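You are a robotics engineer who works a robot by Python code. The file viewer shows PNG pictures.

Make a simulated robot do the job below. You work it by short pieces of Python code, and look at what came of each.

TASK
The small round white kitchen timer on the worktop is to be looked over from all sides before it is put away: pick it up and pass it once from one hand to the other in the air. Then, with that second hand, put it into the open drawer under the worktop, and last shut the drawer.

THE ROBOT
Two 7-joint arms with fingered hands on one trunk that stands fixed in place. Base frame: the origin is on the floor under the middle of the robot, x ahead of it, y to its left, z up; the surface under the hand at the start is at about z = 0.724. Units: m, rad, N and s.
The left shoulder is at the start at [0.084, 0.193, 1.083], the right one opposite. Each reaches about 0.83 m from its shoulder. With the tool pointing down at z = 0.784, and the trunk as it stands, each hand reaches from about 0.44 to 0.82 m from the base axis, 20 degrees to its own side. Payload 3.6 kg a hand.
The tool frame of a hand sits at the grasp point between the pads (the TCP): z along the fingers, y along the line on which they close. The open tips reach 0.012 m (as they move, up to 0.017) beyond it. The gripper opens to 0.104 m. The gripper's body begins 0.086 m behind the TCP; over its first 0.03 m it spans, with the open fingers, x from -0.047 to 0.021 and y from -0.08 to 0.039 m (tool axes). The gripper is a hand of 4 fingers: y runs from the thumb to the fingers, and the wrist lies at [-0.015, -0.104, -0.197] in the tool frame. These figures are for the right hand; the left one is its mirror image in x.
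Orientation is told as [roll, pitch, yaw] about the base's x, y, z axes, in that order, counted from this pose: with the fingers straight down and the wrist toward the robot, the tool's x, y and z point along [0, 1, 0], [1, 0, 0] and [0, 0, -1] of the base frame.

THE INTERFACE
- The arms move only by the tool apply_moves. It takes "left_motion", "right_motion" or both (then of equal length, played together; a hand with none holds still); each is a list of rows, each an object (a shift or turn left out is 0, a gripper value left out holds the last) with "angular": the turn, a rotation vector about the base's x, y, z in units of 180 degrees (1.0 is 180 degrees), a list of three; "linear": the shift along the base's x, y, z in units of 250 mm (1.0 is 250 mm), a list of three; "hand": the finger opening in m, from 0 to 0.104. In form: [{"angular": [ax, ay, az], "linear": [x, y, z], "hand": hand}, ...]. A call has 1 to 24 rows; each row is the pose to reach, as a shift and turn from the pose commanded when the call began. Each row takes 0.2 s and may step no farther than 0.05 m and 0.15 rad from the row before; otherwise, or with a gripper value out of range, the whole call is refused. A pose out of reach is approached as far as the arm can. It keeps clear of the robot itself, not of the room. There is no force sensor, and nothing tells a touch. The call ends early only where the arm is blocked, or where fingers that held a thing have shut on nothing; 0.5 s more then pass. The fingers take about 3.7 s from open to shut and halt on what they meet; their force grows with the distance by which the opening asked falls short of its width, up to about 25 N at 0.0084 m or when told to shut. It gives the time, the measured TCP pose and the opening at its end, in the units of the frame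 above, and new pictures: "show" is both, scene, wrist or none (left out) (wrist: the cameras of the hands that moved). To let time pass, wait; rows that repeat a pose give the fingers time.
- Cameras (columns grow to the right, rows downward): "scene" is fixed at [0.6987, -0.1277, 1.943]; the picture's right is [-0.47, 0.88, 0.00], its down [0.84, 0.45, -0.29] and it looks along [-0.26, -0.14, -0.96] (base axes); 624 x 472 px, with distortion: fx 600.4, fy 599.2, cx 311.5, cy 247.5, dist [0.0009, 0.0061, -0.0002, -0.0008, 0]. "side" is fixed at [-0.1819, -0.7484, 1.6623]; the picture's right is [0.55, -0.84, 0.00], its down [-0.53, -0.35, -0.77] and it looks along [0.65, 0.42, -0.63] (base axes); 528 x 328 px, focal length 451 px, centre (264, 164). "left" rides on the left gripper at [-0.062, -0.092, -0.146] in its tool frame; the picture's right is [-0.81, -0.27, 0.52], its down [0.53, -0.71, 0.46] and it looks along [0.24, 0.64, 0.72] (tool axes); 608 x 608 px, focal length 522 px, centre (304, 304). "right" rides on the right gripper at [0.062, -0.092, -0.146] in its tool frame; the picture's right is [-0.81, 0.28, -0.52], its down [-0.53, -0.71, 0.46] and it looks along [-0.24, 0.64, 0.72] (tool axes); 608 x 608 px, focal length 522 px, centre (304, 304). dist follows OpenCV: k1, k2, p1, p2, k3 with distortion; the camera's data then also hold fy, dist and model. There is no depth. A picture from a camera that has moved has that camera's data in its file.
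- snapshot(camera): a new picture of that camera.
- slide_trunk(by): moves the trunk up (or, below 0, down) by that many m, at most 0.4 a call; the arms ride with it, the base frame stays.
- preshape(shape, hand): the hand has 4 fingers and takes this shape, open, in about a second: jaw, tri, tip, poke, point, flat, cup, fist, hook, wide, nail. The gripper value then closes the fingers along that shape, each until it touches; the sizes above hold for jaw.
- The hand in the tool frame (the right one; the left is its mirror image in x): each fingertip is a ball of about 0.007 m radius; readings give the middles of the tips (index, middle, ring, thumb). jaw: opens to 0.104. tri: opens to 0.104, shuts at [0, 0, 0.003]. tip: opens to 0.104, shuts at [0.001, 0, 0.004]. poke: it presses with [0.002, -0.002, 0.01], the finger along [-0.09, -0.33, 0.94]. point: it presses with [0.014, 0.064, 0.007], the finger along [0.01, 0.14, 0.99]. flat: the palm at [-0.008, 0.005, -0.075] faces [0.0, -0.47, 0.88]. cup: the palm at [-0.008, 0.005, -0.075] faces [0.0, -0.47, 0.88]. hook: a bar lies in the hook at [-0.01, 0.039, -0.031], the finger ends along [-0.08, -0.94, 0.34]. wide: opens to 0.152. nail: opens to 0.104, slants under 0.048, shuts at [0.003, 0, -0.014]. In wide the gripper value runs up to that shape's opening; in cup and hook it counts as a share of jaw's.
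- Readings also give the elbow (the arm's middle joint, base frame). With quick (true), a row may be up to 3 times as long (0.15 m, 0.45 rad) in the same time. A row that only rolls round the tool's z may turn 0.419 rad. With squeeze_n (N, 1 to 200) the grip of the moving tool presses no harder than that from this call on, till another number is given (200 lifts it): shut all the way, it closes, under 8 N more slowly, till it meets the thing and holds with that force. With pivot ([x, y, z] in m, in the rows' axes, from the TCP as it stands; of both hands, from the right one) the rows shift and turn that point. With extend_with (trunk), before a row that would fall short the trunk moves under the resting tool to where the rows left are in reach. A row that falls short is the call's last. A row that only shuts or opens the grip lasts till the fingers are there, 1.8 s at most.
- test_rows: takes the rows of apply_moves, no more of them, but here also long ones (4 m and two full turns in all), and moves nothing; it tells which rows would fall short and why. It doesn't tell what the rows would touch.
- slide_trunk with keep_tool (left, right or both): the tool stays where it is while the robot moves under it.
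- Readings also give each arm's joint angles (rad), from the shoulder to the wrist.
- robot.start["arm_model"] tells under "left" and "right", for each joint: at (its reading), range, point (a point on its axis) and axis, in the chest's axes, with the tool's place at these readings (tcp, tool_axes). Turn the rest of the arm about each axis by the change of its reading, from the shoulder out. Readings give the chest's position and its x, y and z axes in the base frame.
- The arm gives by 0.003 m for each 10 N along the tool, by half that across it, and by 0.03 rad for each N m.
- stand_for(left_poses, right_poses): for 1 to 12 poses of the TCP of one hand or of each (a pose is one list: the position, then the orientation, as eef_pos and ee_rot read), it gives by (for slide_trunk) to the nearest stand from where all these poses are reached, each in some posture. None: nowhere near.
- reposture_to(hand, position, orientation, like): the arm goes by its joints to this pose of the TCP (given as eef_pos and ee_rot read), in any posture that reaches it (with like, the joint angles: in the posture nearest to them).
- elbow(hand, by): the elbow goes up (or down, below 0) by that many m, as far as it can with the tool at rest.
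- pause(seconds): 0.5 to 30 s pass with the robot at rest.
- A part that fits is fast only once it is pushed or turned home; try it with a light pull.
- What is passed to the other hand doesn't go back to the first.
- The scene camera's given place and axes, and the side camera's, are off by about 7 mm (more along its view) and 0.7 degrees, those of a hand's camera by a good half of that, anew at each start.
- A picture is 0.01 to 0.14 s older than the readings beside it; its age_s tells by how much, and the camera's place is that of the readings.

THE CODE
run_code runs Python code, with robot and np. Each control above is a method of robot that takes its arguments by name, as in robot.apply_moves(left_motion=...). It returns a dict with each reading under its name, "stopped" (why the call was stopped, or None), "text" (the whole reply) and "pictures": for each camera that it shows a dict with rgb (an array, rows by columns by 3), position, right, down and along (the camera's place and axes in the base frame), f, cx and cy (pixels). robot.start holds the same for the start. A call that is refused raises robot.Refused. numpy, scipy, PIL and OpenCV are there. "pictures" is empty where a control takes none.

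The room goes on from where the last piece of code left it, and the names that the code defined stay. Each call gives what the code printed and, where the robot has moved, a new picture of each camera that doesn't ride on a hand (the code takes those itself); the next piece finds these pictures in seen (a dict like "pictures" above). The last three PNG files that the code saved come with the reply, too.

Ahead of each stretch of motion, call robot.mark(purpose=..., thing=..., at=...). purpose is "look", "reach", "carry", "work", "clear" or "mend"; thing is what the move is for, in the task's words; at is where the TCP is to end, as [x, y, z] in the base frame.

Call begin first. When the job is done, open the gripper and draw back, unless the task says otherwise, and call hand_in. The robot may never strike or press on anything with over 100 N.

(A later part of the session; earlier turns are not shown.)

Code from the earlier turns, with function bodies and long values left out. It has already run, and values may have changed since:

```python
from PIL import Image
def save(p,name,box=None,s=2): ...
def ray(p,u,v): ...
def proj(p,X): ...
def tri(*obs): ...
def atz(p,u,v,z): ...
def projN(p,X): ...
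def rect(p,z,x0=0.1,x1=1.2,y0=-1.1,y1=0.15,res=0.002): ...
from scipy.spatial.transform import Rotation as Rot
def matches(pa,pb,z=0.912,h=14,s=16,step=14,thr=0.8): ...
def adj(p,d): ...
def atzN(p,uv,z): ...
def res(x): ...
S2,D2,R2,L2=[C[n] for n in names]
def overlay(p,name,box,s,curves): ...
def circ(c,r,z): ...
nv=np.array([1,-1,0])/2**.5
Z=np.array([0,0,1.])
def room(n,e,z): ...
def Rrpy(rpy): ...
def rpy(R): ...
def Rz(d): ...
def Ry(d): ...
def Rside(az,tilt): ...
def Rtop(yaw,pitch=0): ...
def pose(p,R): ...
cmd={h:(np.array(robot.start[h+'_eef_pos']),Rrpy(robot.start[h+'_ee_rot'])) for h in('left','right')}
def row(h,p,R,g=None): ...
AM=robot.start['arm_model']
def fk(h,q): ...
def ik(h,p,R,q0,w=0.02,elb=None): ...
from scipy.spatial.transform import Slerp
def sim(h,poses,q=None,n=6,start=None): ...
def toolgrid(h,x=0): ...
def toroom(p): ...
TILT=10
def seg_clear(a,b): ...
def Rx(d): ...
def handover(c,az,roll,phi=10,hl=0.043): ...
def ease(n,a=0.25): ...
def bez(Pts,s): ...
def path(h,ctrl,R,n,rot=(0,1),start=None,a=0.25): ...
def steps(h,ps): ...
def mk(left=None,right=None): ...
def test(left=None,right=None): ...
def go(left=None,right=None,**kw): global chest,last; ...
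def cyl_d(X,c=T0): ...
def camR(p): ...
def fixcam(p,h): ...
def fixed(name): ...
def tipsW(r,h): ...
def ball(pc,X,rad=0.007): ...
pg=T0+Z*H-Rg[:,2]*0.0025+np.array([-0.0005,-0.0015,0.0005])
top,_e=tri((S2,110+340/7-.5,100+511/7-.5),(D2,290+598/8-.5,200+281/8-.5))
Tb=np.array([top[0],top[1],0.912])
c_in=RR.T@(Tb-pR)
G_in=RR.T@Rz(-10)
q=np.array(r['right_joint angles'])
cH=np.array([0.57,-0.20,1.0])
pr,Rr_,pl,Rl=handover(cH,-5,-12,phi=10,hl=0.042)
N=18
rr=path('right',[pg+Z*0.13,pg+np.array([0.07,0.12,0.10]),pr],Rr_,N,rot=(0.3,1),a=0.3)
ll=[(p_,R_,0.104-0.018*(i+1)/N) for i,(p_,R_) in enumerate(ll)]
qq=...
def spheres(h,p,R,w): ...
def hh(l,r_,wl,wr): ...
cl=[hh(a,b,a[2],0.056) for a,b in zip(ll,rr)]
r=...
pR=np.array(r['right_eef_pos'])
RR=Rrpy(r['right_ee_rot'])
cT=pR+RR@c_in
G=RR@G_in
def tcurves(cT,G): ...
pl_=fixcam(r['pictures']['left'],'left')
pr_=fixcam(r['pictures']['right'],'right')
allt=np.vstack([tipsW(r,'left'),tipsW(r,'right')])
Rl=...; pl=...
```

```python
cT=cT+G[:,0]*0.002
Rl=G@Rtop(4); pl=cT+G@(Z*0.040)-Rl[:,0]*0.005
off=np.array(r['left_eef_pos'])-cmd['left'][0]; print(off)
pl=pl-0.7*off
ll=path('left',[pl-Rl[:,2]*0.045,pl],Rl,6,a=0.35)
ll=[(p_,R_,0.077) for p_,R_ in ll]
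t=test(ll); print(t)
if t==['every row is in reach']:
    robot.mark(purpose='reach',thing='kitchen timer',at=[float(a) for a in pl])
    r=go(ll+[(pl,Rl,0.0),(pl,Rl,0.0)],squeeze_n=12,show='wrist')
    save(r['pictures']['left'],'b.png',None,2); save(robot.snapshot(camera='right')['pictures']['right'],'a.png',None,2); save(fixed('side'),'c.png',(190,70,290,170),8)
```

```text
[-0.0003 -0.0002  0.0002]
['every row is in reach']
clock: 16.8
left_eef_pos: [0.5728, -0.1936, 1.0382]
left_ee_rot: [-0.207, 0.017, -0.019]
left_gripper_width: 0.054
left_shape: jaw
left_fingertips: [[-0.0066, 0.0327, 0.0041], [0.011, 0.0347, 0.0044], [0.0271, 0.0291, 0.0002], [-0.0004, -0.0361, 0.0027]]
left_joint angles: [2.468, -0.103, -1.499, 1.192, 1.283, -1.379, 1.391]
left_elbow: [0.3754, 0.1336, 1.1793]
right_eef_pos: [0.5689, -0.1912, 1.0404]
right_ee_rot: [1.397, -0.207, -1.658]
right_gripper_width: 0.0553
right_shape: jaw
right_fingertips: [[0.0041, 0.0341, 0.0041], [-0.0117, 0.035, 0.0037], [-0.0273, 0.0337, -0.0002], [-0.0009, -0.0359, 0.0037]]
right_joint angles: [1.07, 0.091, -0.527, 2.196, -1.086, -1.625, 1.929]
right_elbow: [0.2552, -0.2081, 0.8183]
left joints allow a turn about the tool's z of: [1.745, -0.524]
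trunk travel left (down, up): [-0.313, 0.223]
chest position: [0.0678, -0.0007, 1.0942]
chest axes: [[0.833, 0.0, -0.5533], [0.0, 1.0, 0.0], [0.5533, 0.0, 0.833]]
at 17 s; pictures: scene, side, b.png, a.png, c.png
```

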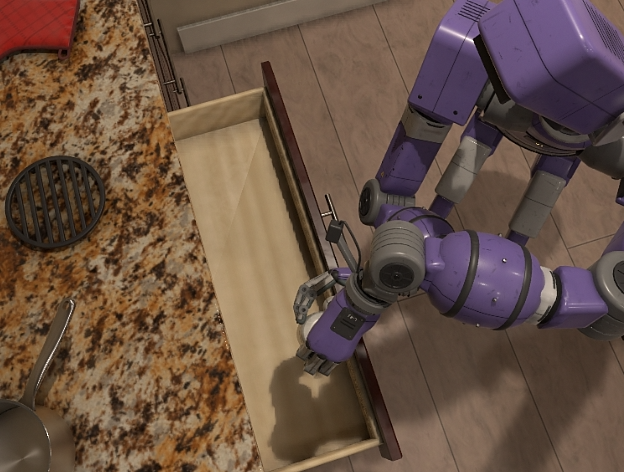

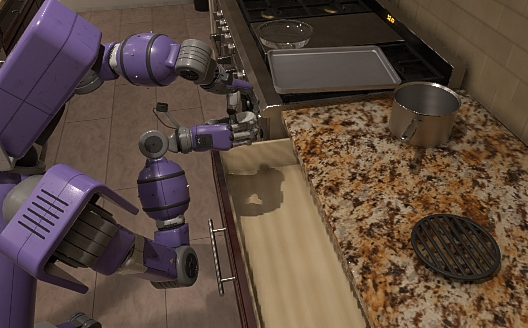

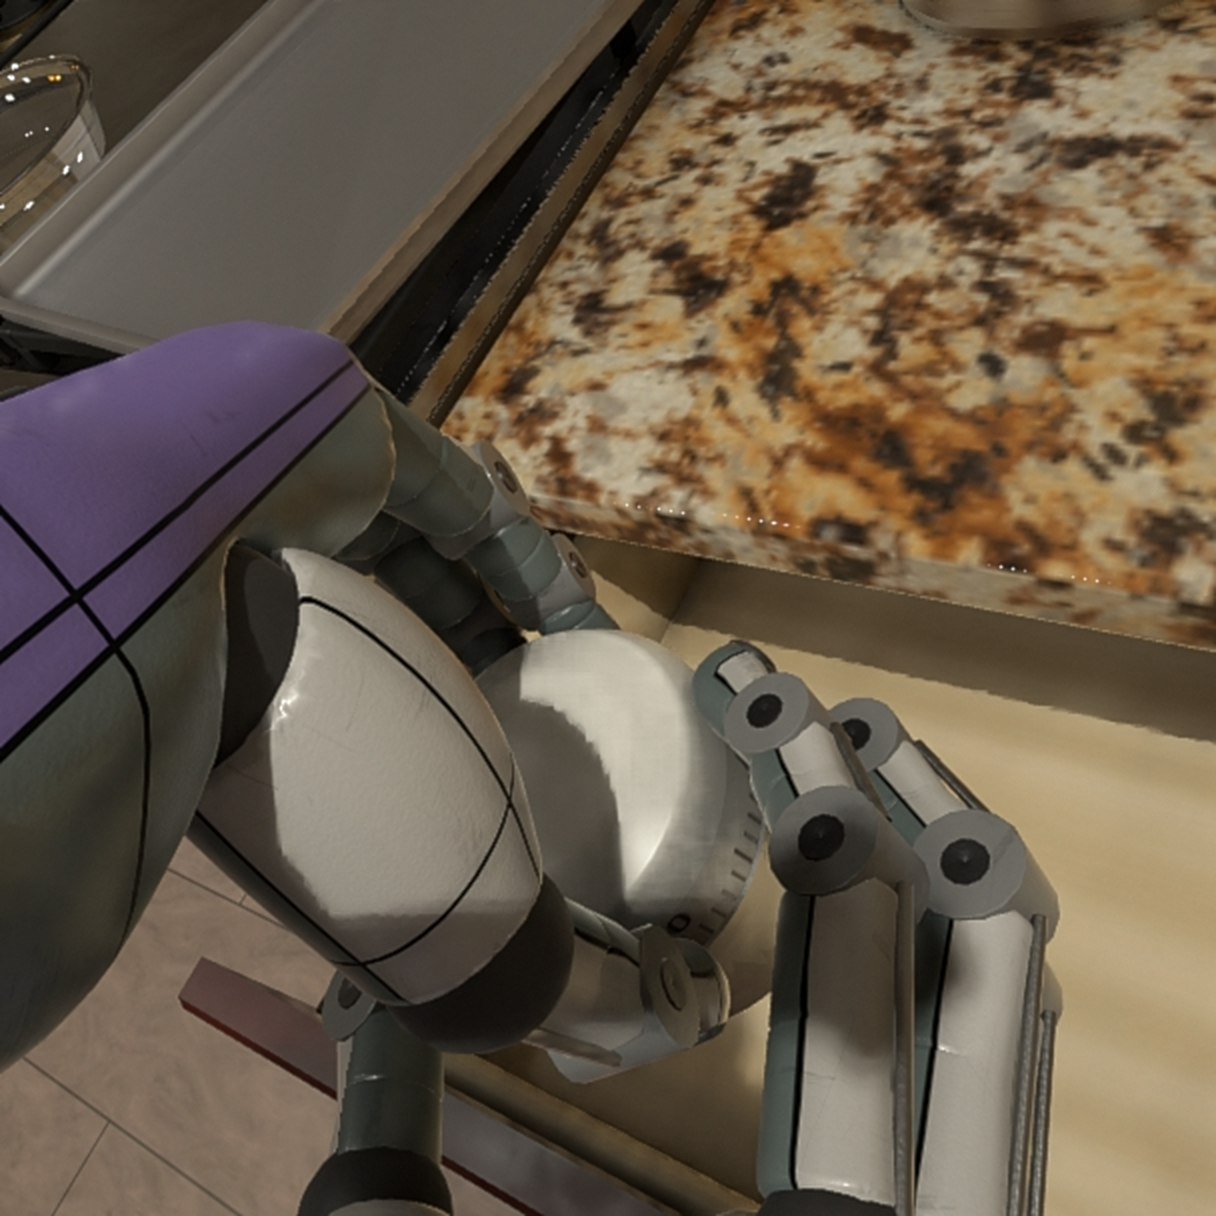

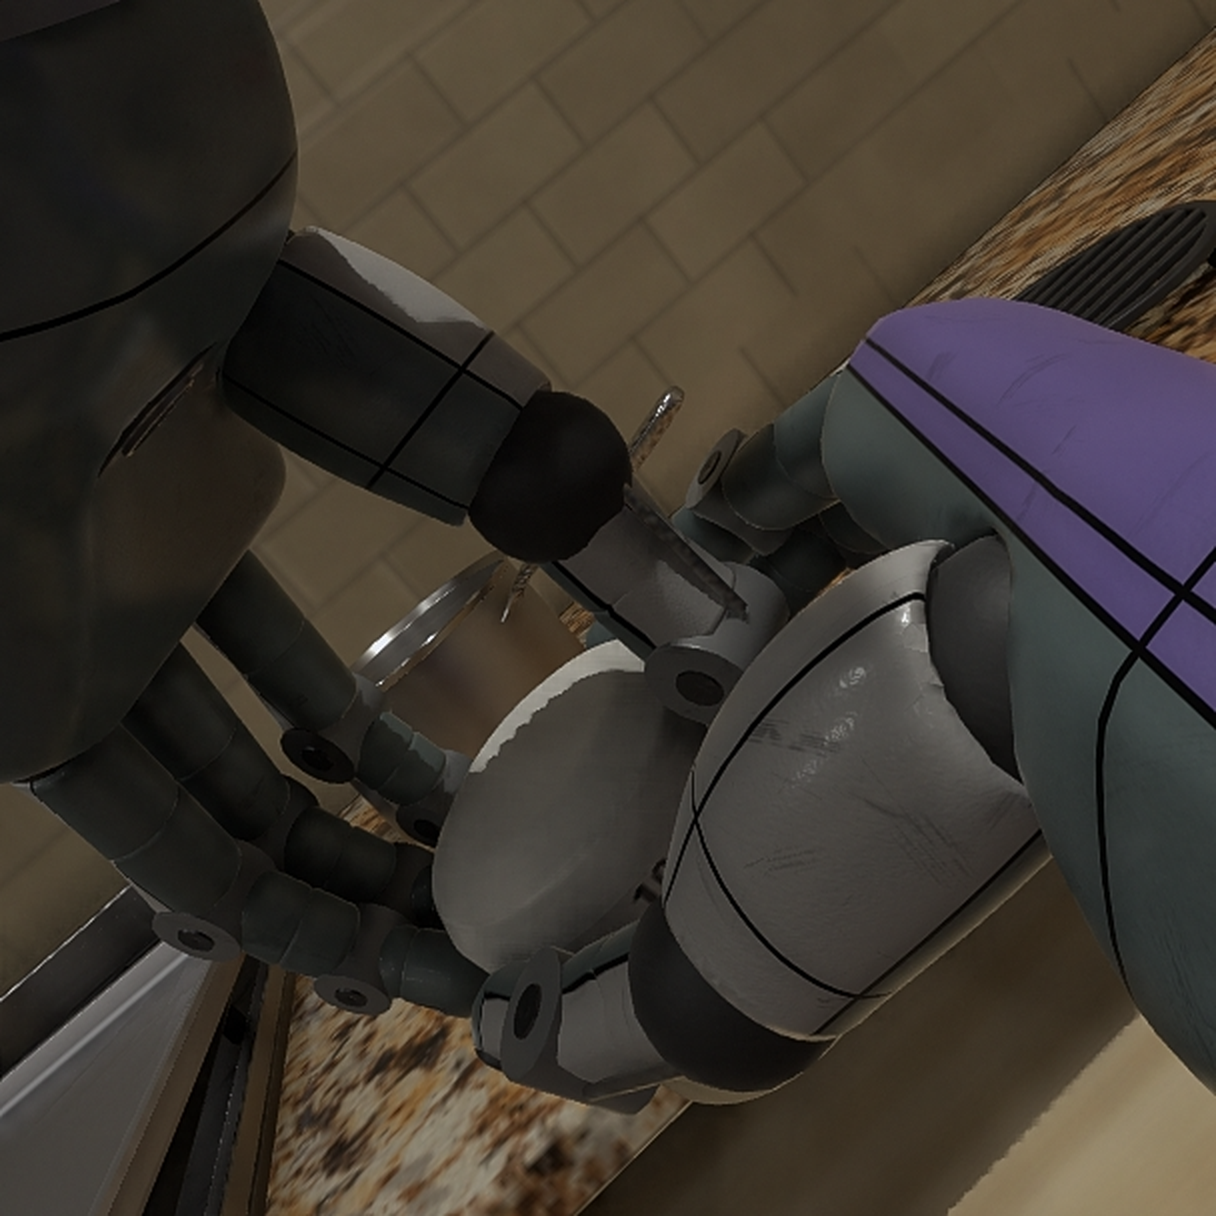

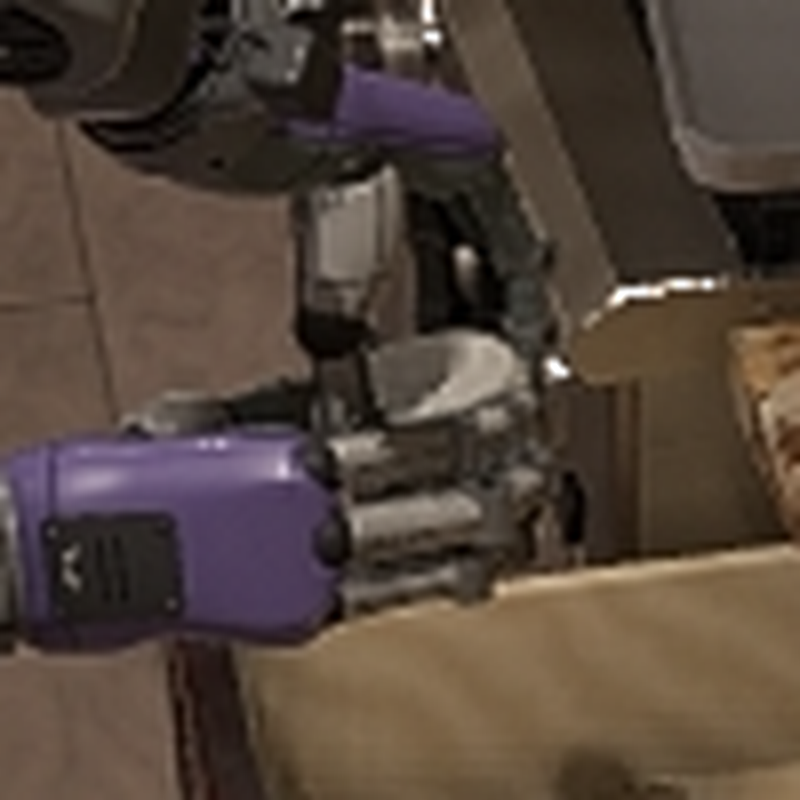

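```python
rho=r; picL=r['pictures']['left']
pL=np.array(r['left_eef_pos']); RL=Rrpy(r['left_ee_rot'])
cl_in=RL.T@(cT-pL); print(cl_in, RL.T@G[:,2])
Rp=Rtop(-42); pplace=room(0.592,0.28,0.724)-Rp@cl_in; print(pplace,toroom(pplace))
pr,Rr_=cmd['right']
Rend=Slerp([0,1],Rot.from_matrix([Rr_,Rtop(0)]))(0.6).as_matrix(); pend=np.array([0.42,-0.50,1.08])
N=17
rr=[(pr,Rr_,0.082)]+[(a,b,min(0.104,0.082+0.005*(i+1))) for i,(a,b) in enumerate(path('right',[pr-G[:,0]*0.16,[0.52,-0.25,1.05],pend],Rend,N,rot=(0.15,1),a=0.3))]
pabove=pplace+Z*0.10
ll=[cmd['left']]*4+path('left',[cmd['left'][0]+np.array([0.06,-0.005,0.0]),pabove+Z*0.10,pabove],Rp,N-3,rot=(0.1,0.9),a=0.35)
print(steps('right',rr),steps('left',ll),test(ll+[(pplace,Rp)],rr+[rr[-1]]))
ql=np.array(r['left_joint angles']); qr=np.array(r['right_joint angles'])
for a,b in zip(ll+[(pplace,Rp)],rr+[rr[-1]]):
    ql,_,_,PL=ik('left',a[0],a[1],ql); qr,e1,_,PR=ik('right',b[0],b[1],qr)
    B,rb=spheres('right',b[0],b[1],b[2]); Xl=(B-a[0])@a[1]-cl_in
    dt=(np.hypot(np.maximum(np.hypot(Xl[:,0],Xl[:,1])-0.03,0),np.maximum(abs(Xl[:,2]+0.03)-0.031,0))-rb).min()
    print(b[0].round(3),'hh',hh(a,b,0.056,b[2]),'timer %.3f'%dt,'q4 %.2f'%qr[3],'Relb',PR[3].round(2),seg_clear(PR[3],PR[5]),'| L',toroom(a[0]),PL[3].round(2),seg_clear(PL[3],PL[5]))
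A,ra=spheres('left',pplace,Rp,0.078); Ar=np.array([toroom(x) for x in A])
print('front',(np.hypot(np.maximum(abs(Ar[:,0]-0.468)-0.009,0),np.maximum(Ar[:,2]-0.871,0))-ra).min(),'edge',(0.686-Ar[:,0]-ra).min())
```

```text
[ 0.0041 -0.001   0.0414] [ 0.0005 -0.002  -1.    ]
[ 0.6146 -0.2243  0.7654] [0.5932 0.276  0.7654]
(np.float64(0.0305), 0.1063) (np.float64(0.0199), 0.0925) ['right hand would fall short: row 6, 7, 8, 9, 10, 11, 12, 13, 14, 15, 16, 17, 18, 19 (row 6: joint 4 at its end (1 is at the shoulder); short by 0.011 m and 0.035 rad; another posture of the arm reaches the last pose; with extend_with the robot looks for a place from which the rows are in reach)']
[ 0.568 -0.191  1.041] hh 0.0171 timer 0.009 q4 2.20 Relb [ 0.25 -0.21  0.82] 0.145 | L [0.542  0.2668 1.0369] [0.38 0.13 1.18] 0.358
[ 0.562 -0.191  1.041] hh 0.0221 timer 0.012 q4 2.22 Relb [ 0.25 -0.21  0.82] 0.148 | L [0.542  0.2668 1.0369] [0.38 0.13 1.18] 0.358
[ 0.55  -0.19   1.041] hh 0.0324 timer 0.017 q4 2.26 Relb [ 0.24 -0.21  0.81] 0.152 | L [0.542  0.2668 1.0369] [0.38 0.13 1.18] 0.358
[ 0.532 -0.19   1.041] hh 0.0353 timer 0.026 q4 2.32 Relb [ 0.24 -0.21  0.81] 0.16 | L [0.542  0.2668 1.0369] [0.38 0.13 1.18] 0.358
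[ 0.508 -0.192  1.042] hh 0.046 timer 0.044 q4 2.41 Relb [ 0.23 -0.21  0.8 ] 0.168 | L [0.5451 0.2693 1.0368] [0.38 0.13 1.18] 0.357
[ 0.483 -0.207  1.044] hh 0.0582 timer 0.068 q4 2.51 Relb [ 0.22 -0.22  0.8 ] 0.161 | L [0.5514 0.2742 1.0358] [0.38 0.13 1.18] 0.355
[ 0.473 -0.235  1.048] hh 0.0698 timer 0.086 q4 2.51 Relb [ 0.24 -0.25  0.81] 0.134 | L [0.5609 0.2805 1.0317] [0.38 0.12 1.17] 0.349
[ 0.47  -0.265  1.051] hh 0.087 timer 0.105 q4 2.51 Relb [ 0.25 -0.29  0.84] 0.09 | L [0.5718 0.2855 1.0211] [0.38 0.11 1.16] 0.338
[ 0.468 -0.296  1.055] hh 0.1061 timer 0.126 q4 2.51 Relb [ 0.26 -0.35  0.88] 0.038 | L [0.5806 0.2868 1.0034] [0.38 0.11 1.15] 0.321
[ 0.465 -0.326  1.059] hh 0.1013 timer 0.147 q4 2.51 Relb [ 0.22 -0.38  0.87] 0.042 | L [0.5858 0.2856 0.9843] [0.38 0.1  1.14] 0.303
[ 0.461 -0.356  1.063] hh 0.1044 timer 0.174 q4 2.51 Relb [ 0.19 -0.39  0.87] 0.055 | L [0.589  0.2835 0.9648] [0.38 0.1  1.13] 0.285
[ 0.455 -0.386  1.066] hh 0.1207 timer 0.204 q4 2.51 Relb [ 0.18 -0.4   0.86] 0.062 | L [0.591  0.2812 0.9452] [0.38 0.1  1.12] 0.267
[ 0.448 -0.415  1.07 ] hh 0.1479 timer 0.237 q4 2.45 Relb [ 0.17 -0.41  0.87] 0.06 | L [0.5922 0.2791 0.9255] [0.38 0.1  1.11] 0.248
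[ 0.44  -0.444  1.073] hh 0.1821 timer 0.273 q4 2.33 Relb [ 0.16 -0.42  0.89] 0.055 | L [0.5928 0.2775 0.9057] [0.38 0.1  1.09] 0.23
[ 0.433 -0.466  1.076] hh 0.2132 timer 0.303 q4 2.23 Relb [ 0.16 -0.44  0.9 ] 0.055 | L [0.5931 0.2765 0.8896] [0.38 0.1  1.09] 0.215
[ 0.426 -0.483  1.078] hh 0.2358 timer 0.327 q4 2.15 Relb [ 0.16 -0.45  0.91] 0.059 | L [0.5932 0.2761 0.8775] [0.38 0.09 1.08] 0.204
[ 0.422 -0.494  1.079] hh 0.2505 timer 0.343 q4 2.10 Relb [ 0.15 -0.45  0.92] 0.063 | L [0.5932 0.276  0.8694] [0.38 0.09 1.07] 0.196
[ 0.42 -0.5   1.08] hh 0.2581 timer 0.351 q4 2.07 Relb [ 0.15 -0.45  0.92] 0.065 | L [0.5932 0.276  0.8654] [0.38 0.09 1.07] 0.192
[ 0.42 -0.5   1.08] hh 0.2862 timer 0.408 q4 2.07 Relb [ 0.15 -0.45  0.92] 0.065 | L [0.5932 0.276  0.7654] [0.37 0.08 1.02] 0.094
front 0.024852311535794924 edge 0.026400000000000097
at 17 s; pictures: scene, side
```

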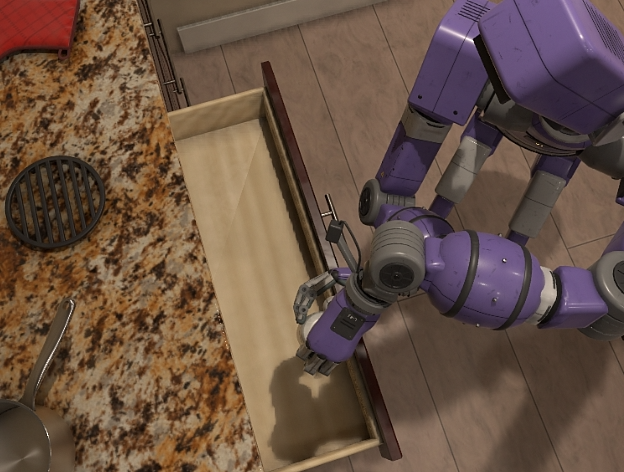

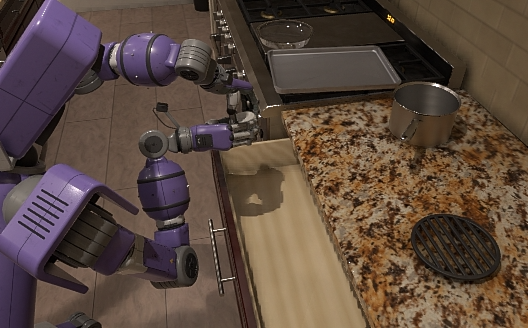

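```python
pback=pr-G[:,0]*0.07-Z*0.0
rr=[(pr,Rr_,0.082)]+[(a,b,0.09) for a,b in path('right',[pback],Rr_,5,a=0.4)]
print(test(right=rr))
qb,_,_,PR=ik('right',pback,Rr_,np.array(r['right_joint angles'])); print(qb,PR[3])
def timer_d(B,rb,a):
    Xl=(B-a[0])@a[1]-cl_in
    return (np.hypot(np.maximum(np.hypot(Xl[:,0],Xl[:,1])-0.03,0),np.maximum(abs(Xl[:,2]+0.03)-0.031,0))-rb).min()
def jpath(qa,qe):
    for s in np.linspace(0,1,13):
        a,B_,PR=fk('right',qa+(qe-qa)*s); B,rb=spheres('right',a,B_,0.09)
        print(a.round(3),'hh',hh(cmd['left'],(a,B_),0.056,0.09),'timer %.3f'%timer_d(B,rb,cmd['left']),'low %.3f'%(B[:,2]-rb).min(),'elb',toroom(PR[3]).round(2),seg_clear(PR[3],PR[5]),'wr',PR[5].round(2))
    print(rpy(B_),PR[3]); return a,B_
qe=np.array([0.25,0.55,0.75,2.35,-0.3,-1.3,2.0])
pe,Re=jpath(qb,qe)
print('wall',toroom(atz(S2,185,52,0.0)),toroom(atz(S2,350,8,0.0)))
```

```text
['every row is in reach']
[ 0.9658  0.0884 -0.6311  2.4257 -1.2185 -1.7247  1.812 ] [ 0.2221 -0.2037  0.8017]
[ 0.498 -0.185  1.041] hh 0.0391 timer 0.049 low 0.988 elb [0.3  0.01 0.8 ] 0.176 wr [ 0.31 -0.06  1.04]
[ 0.506 -0.22   1.018] hh 0.0283 timer 0.024 low 0.976 elb [ 0.3  -0.01  0.8 ] 0.17 wr [ 0.32 -0.09  1.03]
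[ 0.51  -0.256  0.996] hh 0.038 timer 0.016 low 0.964 elb [ 0.3  -0.03  0.79] 0.16 wr [ 0.33 -0.12  1.01]
[ 0.509 -0.293  0.976] hh 0.0646 timer 0.042 low 0.952 elb [ 0.3  -0.05  0.79] 0.148 wr [ 0.34 -0.15  1.  ]
[ 0.504 -0.331  0.959] hh 0.0878 timer 0.074 low 0.935 elb [ 0.3  -0.08  0.79] 0.133 wr [ 0.34 -0.18  0.99]
[ 0.495 -0.369  0.945] hh 0.0936 timer 0.110 low 0.921 elb [ 0.29 -0.1   0.79] 0.119 wr [ 0.34 -0.21  0.98]
[ 0.483 -0.407  0.935] hh 0.1118 timer 0.125 low 0.911 elb [ 0.29 -0.12  0.79] 0.106 wr [ 0.33 -0.25  0.98]
[ 0.468 -0.443  0.93 ] hh 0.1376 timer 0.146 low 0.906 elb [ 0.29 -0.14  0.79] 0.095 wr [ 0.33 -0.28  0.97]
[ 0.452 -0.478  0.929] hh 0.1671 timer 0.173 low 0.905 elb [ 0.29 -0.17  0.8 ] 0.088 wr [ 0.31 -0.31  0.97]
[ 0.433 -0.511  0.933] hh 0.1889 timer 0.203 low 0.909 elb [ 0.28 -0.19  0.8 ] 0.085 wr [ 0.3  -0.34  0.98]
[ 0.414 -0.542  0.942] hh 0.2079 timer 0.233 low 0.919 elb [ 0.28 -0.21  0.81] 0.086 wr [ 0.29 -0.36  0.98]
[ 0.395 -0.57   0.956] hh 0.2261 timer 0.264 low 0.933 elb [ 0.28 -0.23  0.82] 0.09 wr [ 0.27 -0.39  0.99]
[ 0.377 -0.594  0.975] hh 0.2431 timer 0.295 low 0.952 elb [ 0.28 -0.25  0.83] 0.098 wr [ 0.25 -0.41  1.  ]
[ 1.2398 -0.2083 -2.0236] [ 0.0203 -0.3733  0.8348]
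wall [ 0.6486 -1.0339  0.    ] [-0.004  -1.0368  0.    ]
at 17 s; pictures: scene, side
```

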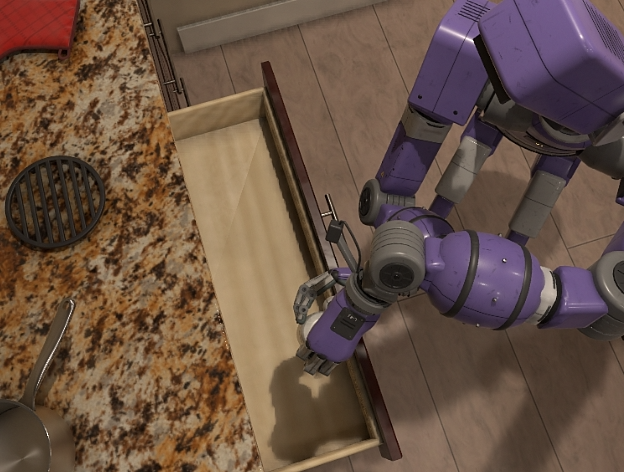

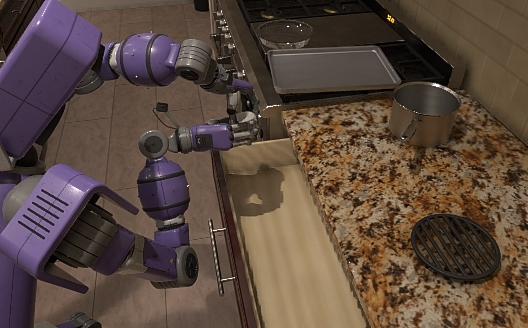

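```python
from scipy.optimize import minimize
lover=(np.array([pplace[0],pplace[1],1.03]),Rp)
lo,hi=np.array(AM['right']['range']).T
def cost(qe):
    c=0.02*np.sum((qe-qb)**2)
    for s in np.linspace(0.12,1,8):
        a,B_,PR=fk('right',qb+(qe-qb)*s); B,rb=spheres('right',a,B_,0.09)
        seg=PR[3]+(PR[5]-PR[3])*np.linspace(0,1,15)[:,None]
        sc=np.hypot(seg@nv-0.468,seg[:,2]-0.871).min()
        c+=300*(max(0,0.975-(B[:,2]-rb).min())**2+max(0,0.125-sc)**2+max(0,0.045-timer_d(B,rb,lover))**2+max(0,PR[3]@nv-0.31)**2)
    c+=300*(max(0,PR[5][1]+0.33)**2+max(0,PR[3][1]+0.32)**2+max(0,a[1]+0.45)**2)
    return c
bnd=list(zip(lo+0.15,hi-np.array([.15,.15,.15,.07,.15,.15,.15])))
o=minimize(cost,qe,bounds=bnd,method='L-BFGS-B'); print(o.fun,o.x)
qe=o.x; pe,Re=jpath(qb,qe)
```

```text
0.5495089652116695 [ 0.2743  0.3985  2.2099  2.4433 -0.9856 -1.4244  1.8013]
[ 0.498 -0.185  1.041] hh 0.0391 timer 0.049 low 0.988 elb [0.3  0.01 0.8 ] 0.176 wr [ 0.31 -0.06  1.04]
[ 0.492 -0.272  1.028] hh 0.0283 timer 0.030 low 0.986 elb [ 0.3  -0.01  0.8 ] 0.162 wr [ 0.33 -0.11  1.04]
[ 0.467 -0.358  1.015] hh 0.0767 timer 0.096 low 0.982 elb [ 0.3  -0.03  0.79] 0.141 wr [ 0.34 -0.17  1.03]
[ 0.423 -0.437  1.004] hh 0.0934 timer 0.145 low 0.976 elb [ 0.3  -0.05  0.79] 0.121 wr [ 0.34 -0.23  1.03]
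[ 0.362 -0.507  0.998] hh 0.1403 timer 0.184 low 0.971 elb [ 0.3  -0.07  0.79] 0.106 wr [ 0.32 -0.29  1.02]
[ 0.288 -0.562  0.998] hh 0.2003 timer 0.231 low 0.969 elb [ 0.29 -0.1   0.79] 0.099 wr [ 0.29 -0.34  1.02]
[ 0.204 -0.602  1.005] hh 0.2521 timer 0.287 low 0.971 elb [ 0.29 -0.12  0.79] 0.1 wr [ 0.25 -0.38  1.02]
[ 0.113 -0.623  1.019] hh 0.3 timer 0.347 low 0.977 elb [ 0.28 -0.15  0.79] 0.11 wr [ 0.21 -0.42  1.03]
[ 0.022 -0.624  1.038] hh 0.3472 timer 0.405 low 0.987 elb [ 0.27 -0.17  0.79] 0.128 wr [ 0.15 -0.44  1.04]
[-0.066 -0.606  1.062] hh 0.3916 timer 0.460 low 1.000 elb [ 0.26 -0.19  0.8 ] 0.153 wr [ 0.1  -0.45  1.05]
[-0.148 -0.569  1.087] hh 0.432 timer 0.510 low 1.017 elb [ 0.25 -0.21  0.81] 0.182 wr [ 0.04 -0.45  1.07]
[-0.219 -0.516  1.11 ] hh 0.4678 timer 0.554 low 1.034 elb [ 0.24 -0.23  0.81] 0.212 wr [-0.01 -0.44  1.08]
[-0.277 -0.45   1.129] hh 0.4985 timer 0.590 low 1.050 elb [ 0.23 -0.25  0.82] 0.238 wr [-0.06 -0.41  1.1 ]
[1.6471 0.0062 2.237 ] [-0.0176 -0.336   0.8234]
at 17 s; pictures: none, as the robot has not moved
```

```python
Rend=Rz(-25)@Rx(-6)@Rside(0,TILT); pend=np.array([0.485,-0.40,1.045])
N=14
rr=[(pr,Rr_,0.082)]+[(a,b,min(0.104,0.082+0.005*(i+1))) for i,(a,b) in enumerate(path('right',[pr-G[:,0]*0.13,[0.53,-0.22,1.04],pend],Rend,N,rot=(0.3,1),a=0.3))]
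ll=[cmd['left']]*3+path('left',[cmd['left'][0]+np.array([0.06,-0.005,0.0]),pabove+Z*0.10,pabove],Rp,N-2,rot=(0.1,0.9),a=0.35)
print(steps('right',rr),steps('left',ll),test(ll+[(pplace,Rp)],rr+[rr[-1]]))
ql=np.array(r['left_joint angles']); qr=np.array(r['right_joint angles'])
for a,b in zip(ll+[(pplace,Rp)],rr+[rr[-1]]):
    ql,_,_,PL=ik('left',a[0],a[1],ql); qr,e1,_,PR=ik('right',b[0],b[1],qr)
    B,rb=spheres('right',b[0],b[1],b[2])
    print(b[0].round(3),'hh',hh(a,b,0.056,b[2]),'timer %.3f'%timer_d(B,rb,a),'q4 %.2f'%qr[3],'Relb',toroom(PR[3]).round(2),seg_clear(PR[3],PR[5]),'| L',toroom(a[0]))
```

```text
(np.float64(0.0258), 0.0491) (np.float64(0.0232), 0.1081) ['every row is in reach']
[ 0.568 -0.191  1.041] hh 0.0171 timer 0.009 q4 2.20 Relb [0.32 0.03 0.82] 0.145 | L [0.542  0.2668 1.0369]
[ 0.562 -0.191  1.041] hh 0.0218 timer 0.012 q4 2.22 Relb [0.32 0.03 0.82] 0.147 | L [0.542  0.2668 1.0369]
[ 0.55  -0.19   1.041] hh 0.032 timer 0.016 q4 2.26 Relb [0.32 0.03 0.81] 0.152 | L [0.542  0.2668 1.0369]
[ 0.532 -0.189  1.041] hh 0.0349 timer 0.029 q4 2.32 Relb [0.31 0.02 0.81] 0.159 | L [0.5459 0.27   1.0367]
[ 0.509 -0.193  1.041] hh 0.0503 timer 0.052 q4 2.41 Relb [0.31 0.01 0.8 ] 0.167 | L [0.5542 0.2762 1.0349]
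[ 0.495 -0.213  1.041] hh 0.0537 timer 0.067 q4 2.48 Relb [ 0.31 -0.01  0.8 ] 0.165 | L [0.5664 0.2834 1.0273]
[ 0.496 -0.239  1.041] hh 0.0494 timer 0.069 q4 2.48 Relb [ 0.32 -0.01  0.8 ] 0.155 | L [0.5781 0.2868 1.0097]
[ 0.498 -0.264  1.042] hh 0.0465 timer 0.071 q4 2.47 Relb [ 0.32 -0.02  0.8 ] 0.146 | L [0.5851 0.2859 0.9876]
[ 0.499 -0.29   1.042] hh 0.0527 timer 0.081 q4 2.46 Relb [ 0.33 -0.03  0.8 ] 0.136 | L [0.589  0.2835 0.9648]
[ 0.498 -0.316  1.043] hh 0.0342 timer 0.100 q4 2.45 Relb [ 0.34 -0.04  0.81] 0.127 | L [0.5912 0.2808 0.9419]
[ 0.496 -0.342  1.043] hh 0.0354 timer 0.125 q4 2.44 Relb [ 0.34 -0.04  0.81] 0.118 | L [0.5924 0.2785 0.9188]
[ 0.492 -0.365  1.044] hh 0.0553 timer 0.152 q4 2.43 Relb [ 0.35 -0.05  0.81] 0.11 | L [0.593  0.2769 0.8972]
[ 0.489 -0.383  1.045] hh 0.0653 timer 0.174 q4 2.42 Relb [ 0.35 -0.05  0.81] 0.105 | L [0.5932 0.2762 0.8811]
[ 0.486 -0.395  1.045] hh 0.069 timer 0.189 q4 2.41 Relb [ 0.35 -0.06  0.81] 0.102 | L [0.5932 0.276  0.8705]
[ 0.485 -0.4    1.045] hh 0.0714 timer 0.196 q4 2.41 Relb [ 0.35 -0.06  0.81] 0.1 | L [0.5932 0.276  0.8654]
[ 0.485 -0.4    1.045] hh 0.1203 timer 0.279 q4 2.41 Relb [ 0.35 -0.06  0.81] 0.1 | L [0.5932 0.276  0.7654]
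at 17 s; pictures: scene, side
```

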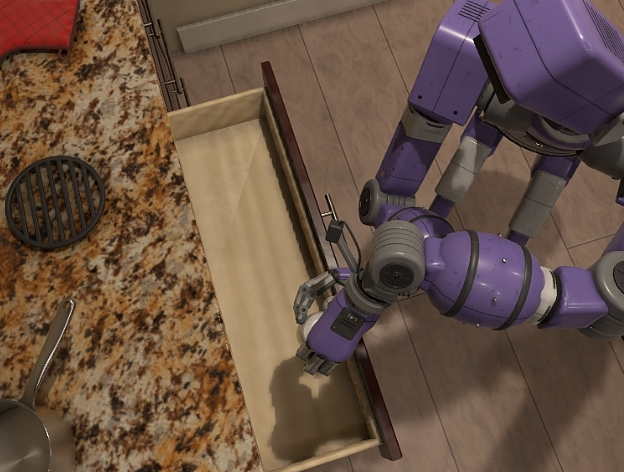

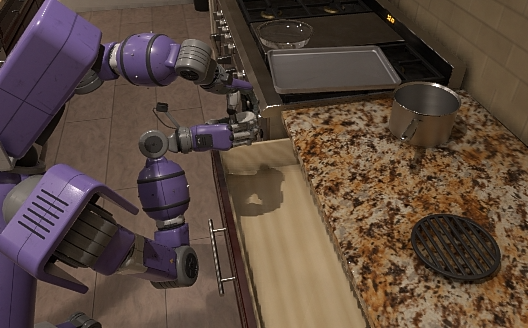

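```python
Rend=Rz(-30)@Rx(-12)@Rside(0,TILT); pend=np.array([0.475,-0.385,1.02])
N=13
rr=[(pr,Rr_,0.082)]+[(a,b,min(0.104,0.082+0.005*(i+1))) for i,(a,b) in enumerate(path('right',[pr-G[:,0]*0.125,[0.53,-0.22,1.025],pend],Rend,N,rot=(0.25,1),a=0.3))]
pabove=np.array([pplace[0],pplace[1],0.96])
ll=[cmd['left']]*3+path('left',[cmd['left'][0]+np.array([0.055,-0.005,0.0]),pabove+Z*0.06,pabove],Rp,N-2,rot=(0.1,1),a=0.35)
t=test(ll+[(pplace,Rp)],rr+[rr[-1]]); print(steps('right',rr),steps('left',ll),t)
qr=np.array(r['right_joint angles']); st=[]
for a,b in zip(ll,rr):
    qr,e1,_,PR=ik('right',b[0],b[1],qr); st.append([hh(a,b,0.056,b[2]),PR[3]@nv,seg_clear(PR[3],PR[5])])
st=np.array(st); print(st.T)
if t==['every row is in reach'] and st[:,0].min()>0.015 and st[:,1].max()<0.335 and st[:,2].min()>0.1:
    robot.mark(purpose='clear',thing='kitchen timer',at=[float(a) for a in pend])
    r=go(ll,rr,show='wrist')
    Image.fromarray(np.hstack([picL['rgb'],r['pictures']['left']['rgb']]).astype(np.uint8)).save('a.png'); save(fixed('side'),'b.png',(190,80,310,200),7)
```

```text
(np.float64(0.0262), 0.0588) (np.float64(0.0145), 0.1042) ['every row is in reach']
[[0.0171 0.022  0.0327 0.0354 0.0489 0.046  0.0467 0.0516 0.0607 0.0778
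  0.0577 0.0453 0.0404 0.0391]
 [0.3246 0.3227 0.3188 0.313  0.3071 0.3086 0.3143 0.3201 0.3254 0.3302
  0.3342 0.3369 0.3385 0.3392]
 [0.145  0.148  0.153  0.161  0.169  0.166  0.158  0.148  0.139  0.13
  0.121  0.115  0.111  0.11  ]]
at 17 s; pictures: scene, side
```

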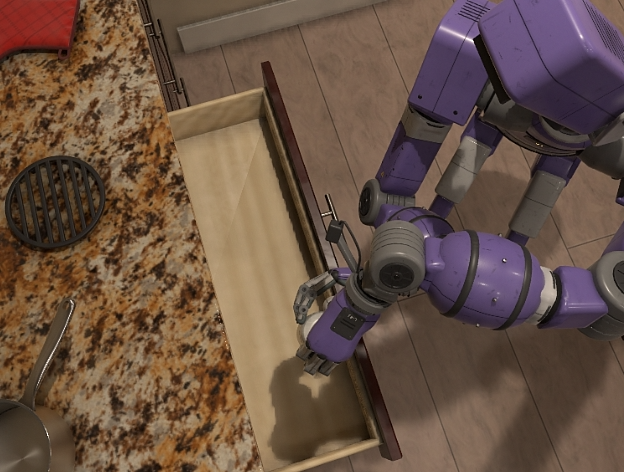

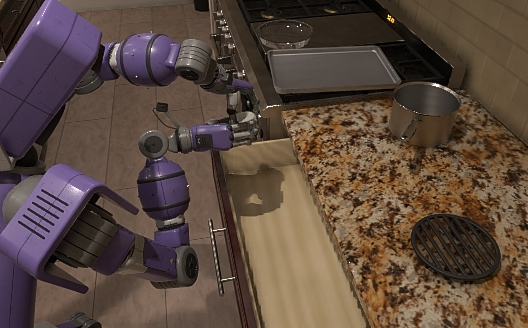

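```python
dd=[hh((pabove+(pplace-pabove)*s,Rp),rr[-1],0.056,0.104) for s in np.linspace(0,1,9)]; print(dd)
if min(dd)>0.025:
    robot.mark(purpose='clear',thing='kitchen timer',at=[float(a) for a in pend])
    r=go(ll,rr,show='wrist')
    Image.fromarray(np.hstack([picL['rgb'],r['pictures']['left']['rgb']]).astype(np.uint8)).save('a.png'); save(fixed('side'),'b.png',(190,80,310,200),7)
```

```text
[0.0391, 0.0352, 0.0382, 0.0474, 0.0583, 0.0605, 0.067, 0.0775, 0.0909]
clock: 21.1
left_eef_pos: [0.615, -0.2232, 0.9599]
left_ee_rot: [0.001, -0.007, -0.738]
left_gripper_width: 0.0541
left_shape: jaw
left_fingertips: [[-0.0052, 0.0328, 0.004], [0.0115, 0.0338, 0.0038], [0.0267, 0.0279, -0.0001], [0.0004, -0.0372, 0.0031]]
left_joint angles: [2.264, -0.237, -1.461, 0.805, 1.372, -1.086, 0.353]
left_elbow: [0.3797, 0.0914, 1.1179]
right_eef_pos: [0.4766, -0.3835, 1.0215]
right_ee_rot: [1.399, -0.205, -2.092]
right_gripper_width: 0.0986
right_shape: jaw
right_fingertips: [[0.0055, 0.0587, 0.0027], [-0.0117, 0.0601, 0.0038], [-0.0279, 0.0607, 0.0005], [0.0004, -0.0585, 0.002]]
right_joint angles: [0.838, 0.267, -0.131, 2.368, -1.14, -1.648, 1.913]
right_elbow: [0.1855, -0.2697, 0.7953]
left joints allow a turn about the tool's z of: [0.349, -0.524]
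right joints allow a turn about the tool's z of: [1.92, -2.967]
trunk travel left (down, up): [-0.313, 0.223]
chest position: [0.0677, -0.0008, 1.0943]
chest axes: [[0.833, 0.0, -0.5532], [0.0, 1.0, 0.0001], [0.5532, -0.0001, 0.833]]
at 21 s; pictures: scene, side, a.png, b.png
```

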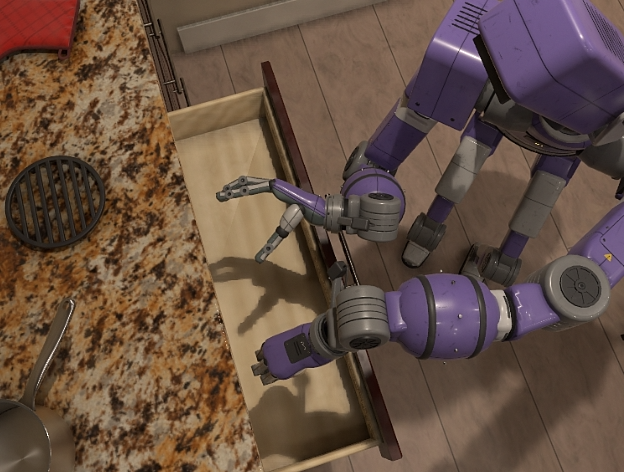

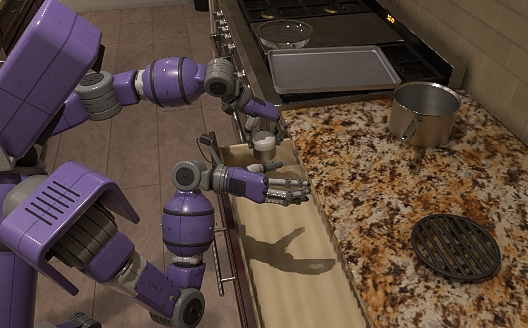

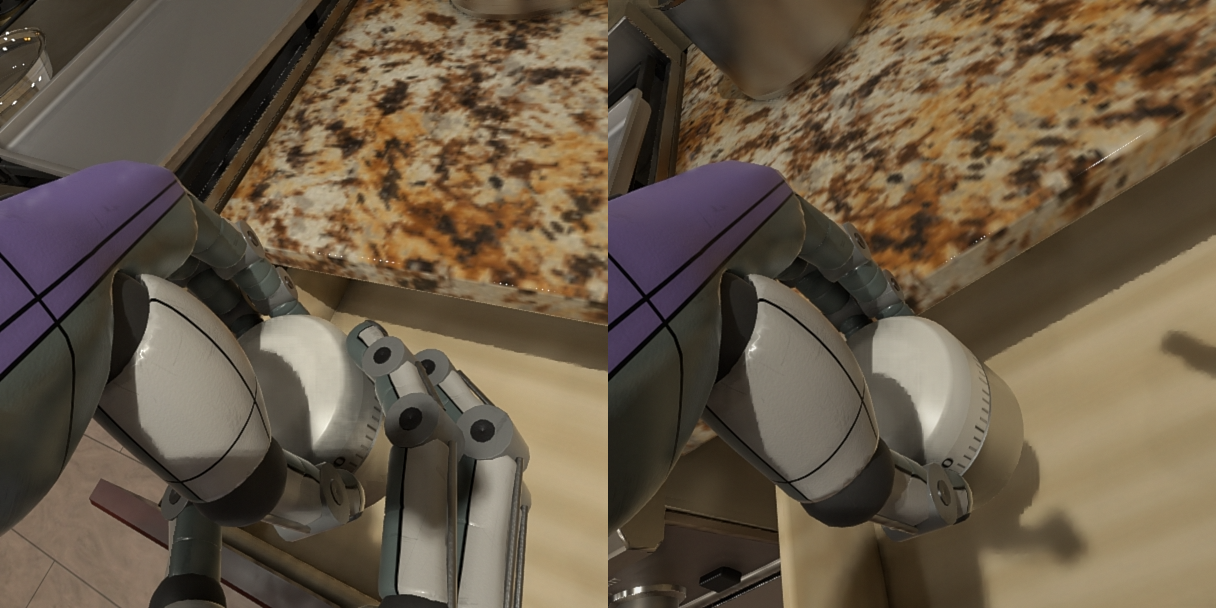

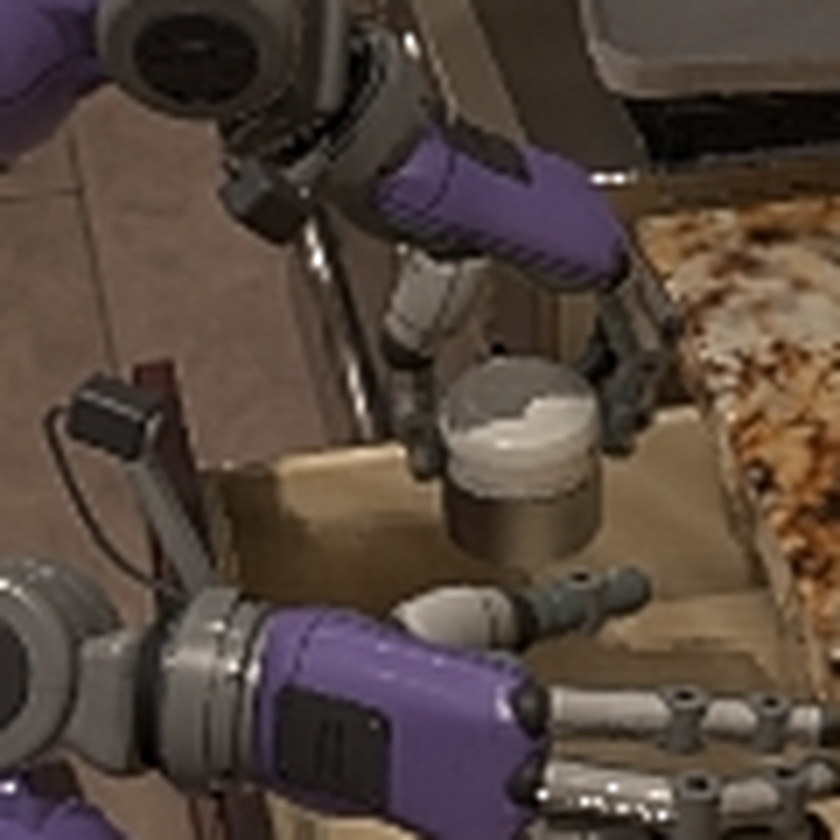

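```python
pL=np.array(r['left_eef_pos']); RL=Rrpy(r['left_ee_rot']); d_=fixed('side')
overlay(d_,'a.png',(235,115,295,175),12,tcurves(pL+RL@cl_in,np.eye(3))+[ball(d_,x) for x in tipsW(r,'left')])
ll=path('left',[pplace+Z*0.0005],Rp,11,a=0.45); t=test(ll); print(t,steps('left',ll))
if t==['every row is in reach']:
    robot.mark(purpose='carry',thing='kitchen timer',at=[float(a) for a in pplace])
    pic0=r['pictures']['left']
    r=go(ll,show='wrist')
    Image.fromarray(np.hstack([pic0['rgb'],r['pictures']['left']['rgb']]).astype(np.uint8)).save('b.png'); save(r['pictures']['left'],'c.png',(230,280,500,580),3)
```

```text
['every row is in reach'] (np.float64(0.0276), 0.0)
clock: 23.7
left_eef_pos: [0.6148, -0.2225, 0.7664]
left_ee_rot: [0.003, -0.004, -0.734]
left_gripper_width: 0.0541
left_shape: jaw
left_fingertips: [[-0.0052, 0.0328, 0.004], [0.0115, 0.0338, 0.0038], [0.0267, 0.0279, -0.0001], [0.0004, -0.0372, 0.0031]]
left_joint angles: [1.941, -0.281, -1.663, 0.689, 1.239, -0.77, 0.365]
left_elbow: [0.3701, 0.0761, 1.021]
right_eef_pos: [0.4758, -0.385, 1.0229]
right_ee_rot: [1.399, -0.205, -2.092]
right_gripper_width: 0.0986
right_shape: jaw
right_fingertips: [[0.0055, 0.0587, 0.0027], [-0.0117, 0.0601, 0.0038], [-0.0279, 0.0607, 0.0005], [0.0004, -0.0585, 0.002]]
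right_joint angles: [0.84, 0.278, -0.136, 2.367, -1.134, -1.658, 1.918]
right_elbow: [0.1872, -0.2754, 0.8022]
left joints allow a turn about the tool's z of: [0.175, -0.524]
trunk travel left (down, up): [-0.313, 0.223]
chest position: [0.0673, -0.0007, 1.0954]
chest axes: [[0.8337, -0.0001, -0.5522], [0.0, 1.0, -0.0001], [0.5522, 0.0001, 0.8337]]
at 24 s; pictures: scene, side, a.png, b.png, c.png
```

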